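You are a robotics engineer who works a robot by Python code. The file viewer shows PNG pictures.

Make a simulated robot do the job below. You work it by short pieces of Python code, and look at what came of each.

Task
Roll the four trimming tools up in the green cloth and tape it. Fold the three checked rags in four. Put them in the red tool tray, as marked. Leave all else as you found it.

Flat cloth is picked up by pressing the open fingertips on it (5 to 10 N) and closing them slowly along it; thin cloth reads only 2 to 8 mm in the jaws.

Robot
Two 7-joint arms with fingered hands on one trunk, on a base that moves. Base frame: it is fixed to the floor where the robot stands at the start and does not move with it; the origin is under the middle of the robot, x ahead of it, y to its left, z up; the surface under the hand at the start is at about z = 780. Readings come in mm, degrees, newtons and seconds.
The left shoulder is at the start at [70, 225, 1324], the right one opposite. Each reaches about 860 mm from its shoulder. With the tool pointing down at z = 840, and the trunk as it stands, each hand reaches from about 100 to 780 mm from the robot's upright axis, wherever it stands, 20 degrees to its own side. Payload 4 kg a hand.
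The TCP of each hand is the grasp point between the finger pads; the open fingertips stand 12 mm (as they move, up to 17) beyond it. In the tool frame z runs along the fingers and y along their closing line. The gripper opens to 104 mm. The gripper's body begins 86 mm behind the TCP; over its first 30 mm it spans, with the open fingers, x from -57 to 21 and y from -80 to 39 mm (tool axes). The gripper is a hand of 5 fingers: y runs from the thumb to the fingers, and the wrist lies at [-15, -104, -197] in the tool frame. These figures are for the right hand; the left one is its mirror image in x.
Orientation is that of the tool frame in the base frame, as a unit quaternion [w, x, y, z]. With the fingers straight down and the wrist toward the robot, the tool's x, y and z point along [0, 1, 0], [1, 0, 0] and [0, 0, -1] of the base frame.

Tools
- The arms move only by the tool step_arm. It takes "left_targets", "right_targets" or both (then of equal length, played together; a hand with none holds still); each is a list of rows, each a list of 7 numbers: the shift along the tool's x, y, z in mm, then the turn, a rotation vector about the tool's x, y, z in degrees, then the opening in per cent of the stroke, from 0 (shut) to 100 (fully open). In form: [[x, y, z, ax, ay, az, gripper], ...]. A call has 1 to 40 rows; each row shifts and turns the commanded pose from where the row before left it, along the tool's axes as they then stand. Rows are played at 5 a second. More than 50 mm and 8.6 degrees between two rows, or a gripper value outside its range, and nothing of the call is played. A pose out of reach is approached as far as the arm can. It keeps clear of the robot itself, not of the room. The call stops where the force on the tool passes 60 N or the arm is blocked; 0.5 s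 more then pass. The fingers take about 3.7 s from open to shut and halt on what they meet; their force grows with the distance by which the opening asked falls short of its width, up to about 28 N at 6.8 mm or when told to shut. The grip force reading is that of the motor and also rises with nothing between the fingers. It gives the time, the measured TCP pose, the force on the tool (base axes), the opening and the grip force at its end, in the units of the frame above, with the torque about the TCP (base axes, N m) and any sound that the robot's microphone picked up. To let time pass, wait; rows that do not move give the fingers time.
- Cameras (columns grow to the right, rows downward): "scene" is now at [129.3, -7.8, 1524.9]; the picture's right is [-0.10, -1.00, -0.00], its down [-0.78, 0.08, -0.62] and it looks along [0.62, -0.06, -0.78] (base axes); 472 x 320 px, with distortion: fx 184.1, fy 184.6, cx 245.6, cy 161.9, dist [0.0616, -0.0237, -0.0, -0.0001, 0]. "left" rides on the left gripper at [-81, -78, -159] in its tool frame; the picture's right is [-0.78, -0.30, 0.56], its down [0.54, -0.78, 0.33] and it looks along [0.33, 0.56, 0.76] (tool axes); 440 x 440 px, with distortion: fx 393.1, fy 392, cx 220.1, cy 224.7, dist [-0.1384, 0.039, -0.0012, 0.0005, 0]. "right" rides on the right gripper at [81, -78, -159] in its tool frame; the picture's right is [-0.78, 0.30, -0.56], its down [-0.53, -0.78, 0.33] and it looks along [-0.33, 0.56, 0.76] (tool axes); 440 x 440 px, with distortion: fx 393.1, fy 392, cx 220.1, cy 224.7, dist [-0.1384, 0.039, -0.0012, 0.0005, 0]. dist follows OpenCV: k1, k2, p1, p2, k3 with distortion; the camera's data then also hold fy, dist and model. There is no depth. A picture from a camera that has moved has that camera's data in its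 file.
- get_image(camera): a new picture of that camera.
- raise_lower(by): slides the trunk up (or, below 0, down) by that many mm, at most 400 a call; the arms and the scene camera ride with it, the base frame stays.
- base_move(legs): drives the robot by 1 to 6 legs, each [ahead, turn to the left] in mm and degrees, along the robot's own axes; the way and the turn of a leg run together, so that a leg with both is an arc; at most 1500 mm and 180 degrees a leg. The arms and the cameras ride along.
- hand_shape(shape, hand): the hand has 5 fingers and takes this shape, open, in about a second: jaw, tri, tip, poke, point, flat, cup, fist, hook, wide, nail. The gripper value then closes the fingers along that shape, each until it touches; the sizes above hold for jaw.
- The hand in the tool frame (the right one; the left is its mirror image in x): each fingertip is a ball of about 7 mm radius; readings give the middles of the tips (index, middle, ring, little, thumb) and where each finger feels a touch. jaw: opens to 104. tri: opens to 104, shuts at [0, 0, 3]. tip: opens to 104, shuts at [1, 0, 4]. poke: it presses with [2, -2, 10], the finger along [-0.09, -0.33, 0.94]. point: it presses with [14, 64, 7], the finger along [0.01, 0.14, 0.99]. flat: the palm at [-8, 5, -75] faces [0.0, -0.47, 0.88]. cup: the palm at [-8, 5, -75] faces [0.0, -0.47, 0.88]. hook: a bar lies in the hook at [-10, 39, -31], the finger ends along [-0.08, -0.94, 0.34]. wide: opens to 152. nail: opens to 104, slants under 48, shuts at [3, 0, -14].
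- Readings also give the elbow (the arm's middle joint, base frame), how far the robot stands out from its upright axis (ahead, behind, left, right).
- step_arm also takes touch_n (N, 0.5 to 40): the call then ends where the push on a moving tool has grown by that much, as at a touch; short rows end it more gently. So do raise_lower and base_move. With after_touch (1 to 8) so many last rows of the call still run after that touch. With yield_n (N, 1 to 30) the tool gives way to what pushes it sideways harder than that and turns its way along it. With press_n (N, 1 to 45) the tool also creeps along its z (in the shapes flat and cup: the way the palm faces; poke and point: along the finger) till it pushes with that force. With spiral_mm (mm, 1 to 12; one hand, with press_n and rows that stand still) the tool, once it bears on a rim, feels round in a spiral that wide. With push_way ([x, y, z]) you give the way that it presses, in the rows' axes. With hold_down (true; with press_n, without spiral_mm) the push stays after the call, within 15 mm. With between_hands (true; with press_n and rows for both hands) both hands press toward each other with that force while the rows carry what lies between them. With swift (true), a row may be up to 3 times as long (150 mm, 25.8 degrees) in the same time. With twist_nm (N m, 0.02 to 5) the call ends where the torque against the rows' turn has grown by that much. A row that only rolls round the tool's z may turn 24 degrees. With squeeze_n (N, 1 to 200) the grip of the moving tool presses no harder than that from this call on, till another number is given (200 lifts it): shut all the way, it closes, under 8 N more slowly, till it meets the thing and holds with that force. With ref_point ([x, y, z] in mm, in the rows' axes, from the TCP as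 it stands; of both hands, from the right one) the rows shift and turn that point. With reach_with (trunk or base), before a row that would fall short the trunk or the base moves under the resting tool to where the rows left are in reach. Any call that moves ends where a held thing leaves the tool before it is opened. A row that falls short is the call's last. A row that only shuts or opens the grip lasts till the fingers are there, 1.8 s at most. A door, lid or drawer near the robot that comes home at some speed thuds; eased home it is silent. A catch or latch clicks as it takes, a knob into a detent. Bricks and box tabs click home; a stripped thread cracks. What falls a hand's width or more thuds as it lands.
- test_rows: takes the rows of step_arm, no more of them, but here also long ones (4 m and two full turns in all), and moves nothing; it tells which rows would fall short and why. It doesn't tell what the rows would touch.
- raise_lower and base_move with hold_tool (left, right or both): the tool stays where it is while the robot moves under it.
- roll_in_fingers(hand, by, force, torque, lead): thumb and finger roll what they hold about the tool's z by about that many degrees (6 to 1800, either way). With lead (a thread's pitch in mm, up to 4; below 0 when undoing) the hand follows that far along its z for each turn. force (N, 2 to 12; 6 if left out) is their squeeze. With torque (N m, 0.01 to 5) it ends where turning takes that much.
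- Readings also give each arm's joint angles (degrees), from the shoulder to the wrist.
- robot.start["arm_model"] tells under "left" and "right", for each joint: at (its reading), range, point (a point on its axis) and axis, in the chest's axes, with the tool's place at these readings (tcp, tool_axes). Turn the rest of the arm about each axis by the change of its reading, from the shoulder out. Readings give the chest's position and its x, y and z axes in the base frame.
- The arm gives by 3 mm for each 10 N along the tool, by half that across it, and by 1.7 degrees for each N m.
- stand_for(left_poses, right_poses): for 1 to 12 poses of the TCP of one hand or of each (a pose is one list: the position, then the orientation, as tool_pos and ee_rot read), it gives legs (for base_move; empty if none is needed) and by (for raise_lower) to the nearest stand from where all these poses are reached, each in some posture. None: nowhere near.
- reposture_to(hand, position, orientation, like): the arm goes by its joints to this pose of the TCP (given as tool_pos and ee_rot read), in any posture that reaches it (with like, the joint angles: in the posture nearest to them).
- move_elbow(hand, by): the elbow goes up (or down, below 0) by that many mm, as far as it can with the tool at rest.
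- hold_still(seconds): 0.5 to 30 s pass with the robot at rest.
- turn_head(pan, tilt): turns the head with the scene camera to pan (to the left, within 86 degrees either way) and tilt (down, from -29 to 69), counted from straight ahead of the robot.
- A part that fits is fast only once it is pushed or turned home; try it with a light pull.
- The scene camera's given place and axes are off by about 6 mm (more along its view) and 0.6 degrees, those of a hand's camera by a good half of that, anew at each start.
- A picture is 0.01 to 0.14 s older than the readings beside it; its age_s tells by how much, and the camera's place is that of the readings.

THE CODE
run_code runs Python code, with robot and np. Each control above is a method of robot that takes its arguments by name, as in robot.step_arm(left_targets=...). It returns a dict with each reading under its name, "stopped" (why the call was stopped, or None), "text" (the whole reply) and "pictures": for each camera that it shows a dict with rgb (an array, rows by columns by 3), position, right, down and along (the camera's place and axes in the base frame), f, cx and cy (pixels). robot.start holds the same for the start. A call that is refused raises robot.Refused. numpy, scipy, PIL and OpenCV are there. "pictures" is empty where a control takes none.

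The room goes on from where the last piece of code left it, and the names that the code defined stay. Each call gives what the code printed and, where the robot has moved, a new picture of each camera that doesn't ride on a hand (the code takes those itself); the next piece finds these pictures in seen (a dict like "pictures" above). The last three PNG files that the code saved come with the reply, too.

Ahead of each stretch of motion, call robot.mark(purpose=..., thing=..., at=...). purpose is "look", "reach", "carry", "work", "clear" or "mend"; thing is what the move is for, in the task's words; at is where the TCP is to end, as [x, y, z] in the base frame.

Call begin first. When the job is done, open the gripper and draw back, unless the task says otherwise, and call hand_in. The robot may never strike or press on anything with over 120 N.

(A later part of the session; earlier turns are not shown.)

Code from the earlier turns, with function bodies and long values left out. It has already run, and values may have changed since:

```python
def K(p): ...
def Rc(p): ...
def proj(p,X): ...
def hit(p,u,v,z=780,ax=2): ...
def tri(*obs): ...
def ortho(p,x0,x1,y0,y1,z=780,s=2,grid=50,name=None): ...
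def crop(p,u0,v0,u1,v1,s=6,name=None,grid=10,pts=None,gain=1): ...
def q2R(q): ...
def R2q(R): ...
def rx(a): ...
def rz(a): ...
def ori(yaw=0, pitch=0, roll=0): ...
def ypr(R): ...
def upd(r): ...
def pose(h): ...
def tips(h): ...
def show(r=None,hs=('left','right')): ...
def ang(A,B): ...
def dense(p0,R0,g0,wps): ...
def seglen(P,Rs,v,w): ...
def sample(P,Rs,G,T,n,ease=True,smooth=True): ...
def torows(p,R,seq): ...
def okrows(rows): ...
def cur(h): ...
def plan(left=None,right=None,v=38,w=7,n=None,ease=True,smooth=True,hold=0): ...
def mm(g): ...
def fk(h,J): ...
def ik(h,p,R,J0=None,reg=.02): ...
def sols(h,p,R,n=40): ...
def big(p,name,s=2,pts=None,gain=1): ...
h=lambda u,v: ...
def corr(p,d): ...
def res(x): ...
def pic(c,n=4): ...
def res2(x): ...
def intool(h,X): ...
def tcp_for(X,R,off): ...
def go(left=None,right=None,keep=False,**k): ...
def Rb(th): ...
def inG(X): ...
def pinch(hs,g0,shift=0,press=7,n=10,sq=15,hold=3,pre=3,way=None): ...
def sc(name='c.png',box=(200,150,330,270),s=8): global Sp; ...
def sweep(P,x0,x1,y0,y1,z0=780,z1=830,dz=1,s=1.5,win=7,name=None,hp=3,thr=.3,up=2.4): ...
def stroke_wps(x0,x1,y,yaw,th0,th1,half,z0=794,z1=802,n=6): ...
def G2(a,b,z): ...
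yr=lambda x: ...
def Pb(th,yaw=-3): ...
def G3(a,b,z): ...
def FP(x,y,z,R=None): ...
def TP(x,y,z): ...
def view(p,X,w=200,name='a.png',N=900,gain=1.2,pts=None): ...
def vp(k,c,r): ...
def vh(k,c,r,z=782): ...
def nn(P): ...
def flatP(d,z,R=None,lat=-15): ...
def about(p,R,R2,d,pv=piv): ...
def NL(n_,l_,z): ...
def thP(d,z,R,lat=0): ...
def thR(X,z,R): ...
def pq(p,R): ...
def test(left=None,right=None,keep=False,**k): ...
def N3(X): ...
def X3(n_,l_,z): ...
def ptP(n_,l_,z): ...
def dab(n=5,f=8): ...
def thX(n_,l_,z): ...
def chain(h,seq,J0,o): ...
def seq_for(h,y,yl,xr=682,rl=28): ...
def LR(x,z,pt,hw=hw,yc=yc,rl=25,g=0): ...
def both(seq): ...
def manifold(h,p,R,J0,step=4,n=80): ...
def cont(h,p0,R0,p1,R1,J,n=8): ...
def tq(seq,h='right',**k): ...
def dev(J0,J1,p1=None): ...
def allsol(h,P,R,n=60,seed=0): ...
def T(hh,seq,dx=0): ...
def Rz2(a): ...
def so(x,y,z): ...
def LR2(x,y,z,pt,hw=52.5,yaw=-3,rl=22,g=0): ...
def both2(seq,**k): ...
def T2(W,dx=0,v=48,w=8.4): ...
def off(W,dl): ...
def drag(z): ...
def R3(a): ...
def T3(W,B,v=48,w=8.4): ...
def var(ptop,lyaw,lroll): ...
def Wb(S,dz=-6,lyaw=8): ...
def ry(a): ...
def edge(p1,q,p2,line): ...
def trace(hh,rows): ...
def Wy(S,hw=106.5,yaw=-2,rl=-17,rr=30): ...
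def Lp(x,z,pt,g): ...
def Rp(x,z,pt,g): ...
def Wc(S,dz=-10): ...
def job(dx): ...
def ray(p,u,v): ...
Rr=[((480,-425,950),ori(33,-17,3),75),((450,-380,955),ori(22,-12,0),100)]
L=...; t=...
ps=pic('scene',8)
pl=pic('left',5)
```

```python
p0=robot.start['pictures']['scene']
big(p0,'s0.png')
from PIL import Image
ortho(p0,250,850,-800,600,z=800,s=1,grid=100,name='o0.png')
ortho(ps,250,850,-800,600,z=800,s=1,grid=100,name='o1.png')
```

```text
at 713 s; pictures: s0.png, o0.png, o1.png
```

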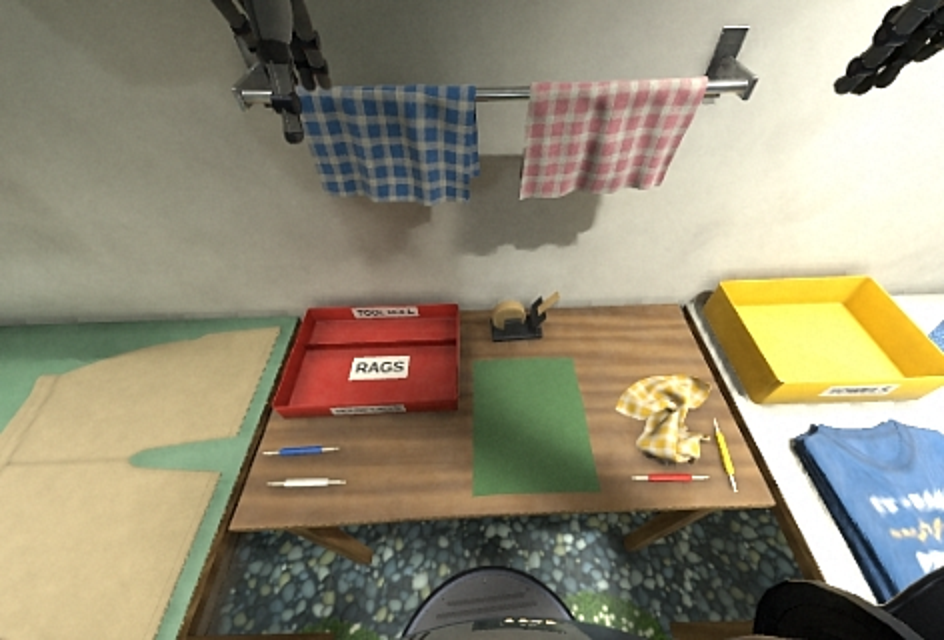

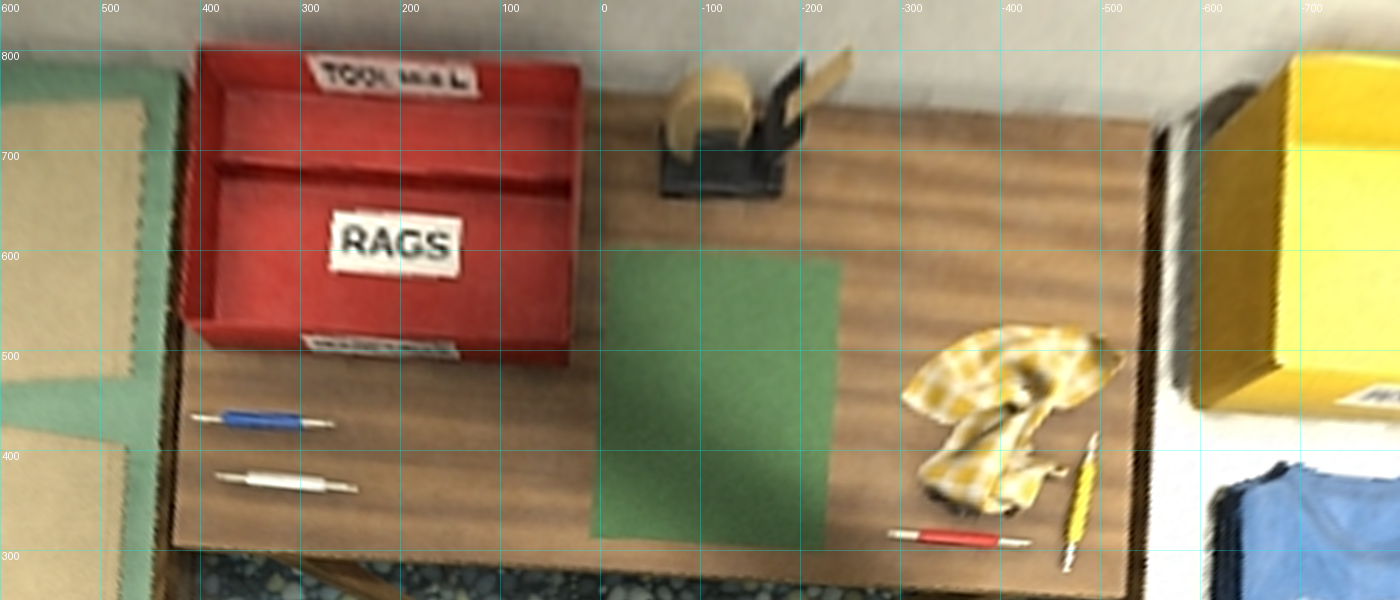

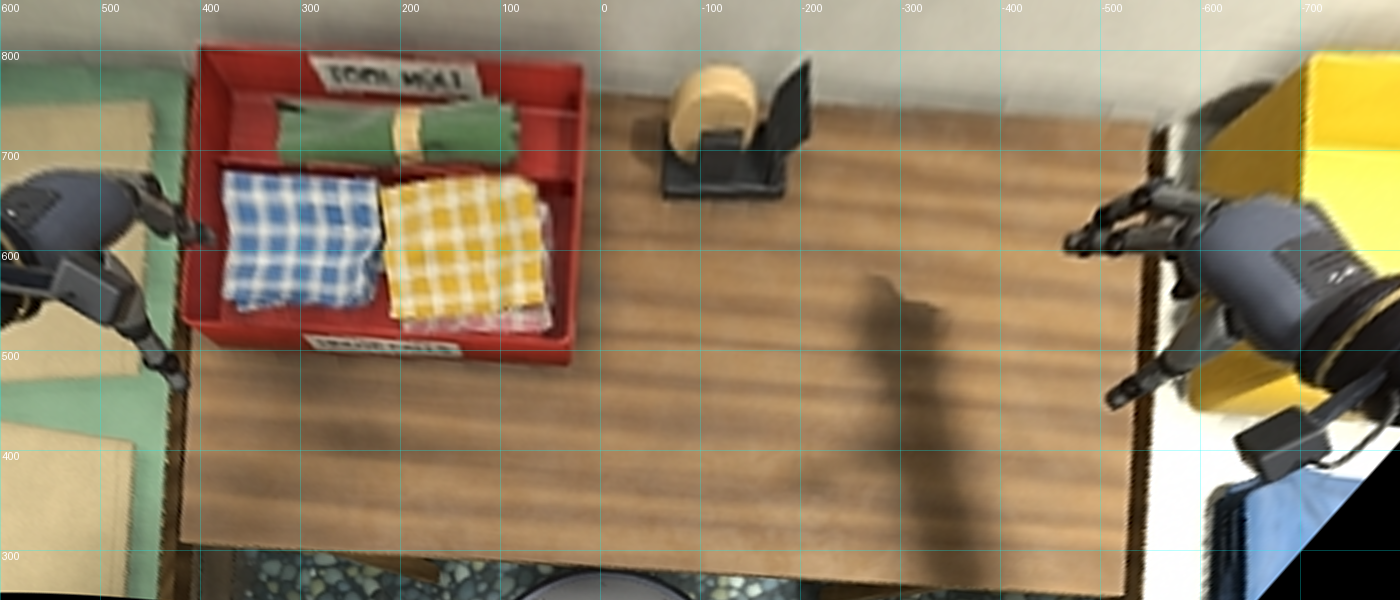

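Request:
hand_in()

```text
Handed in.
```

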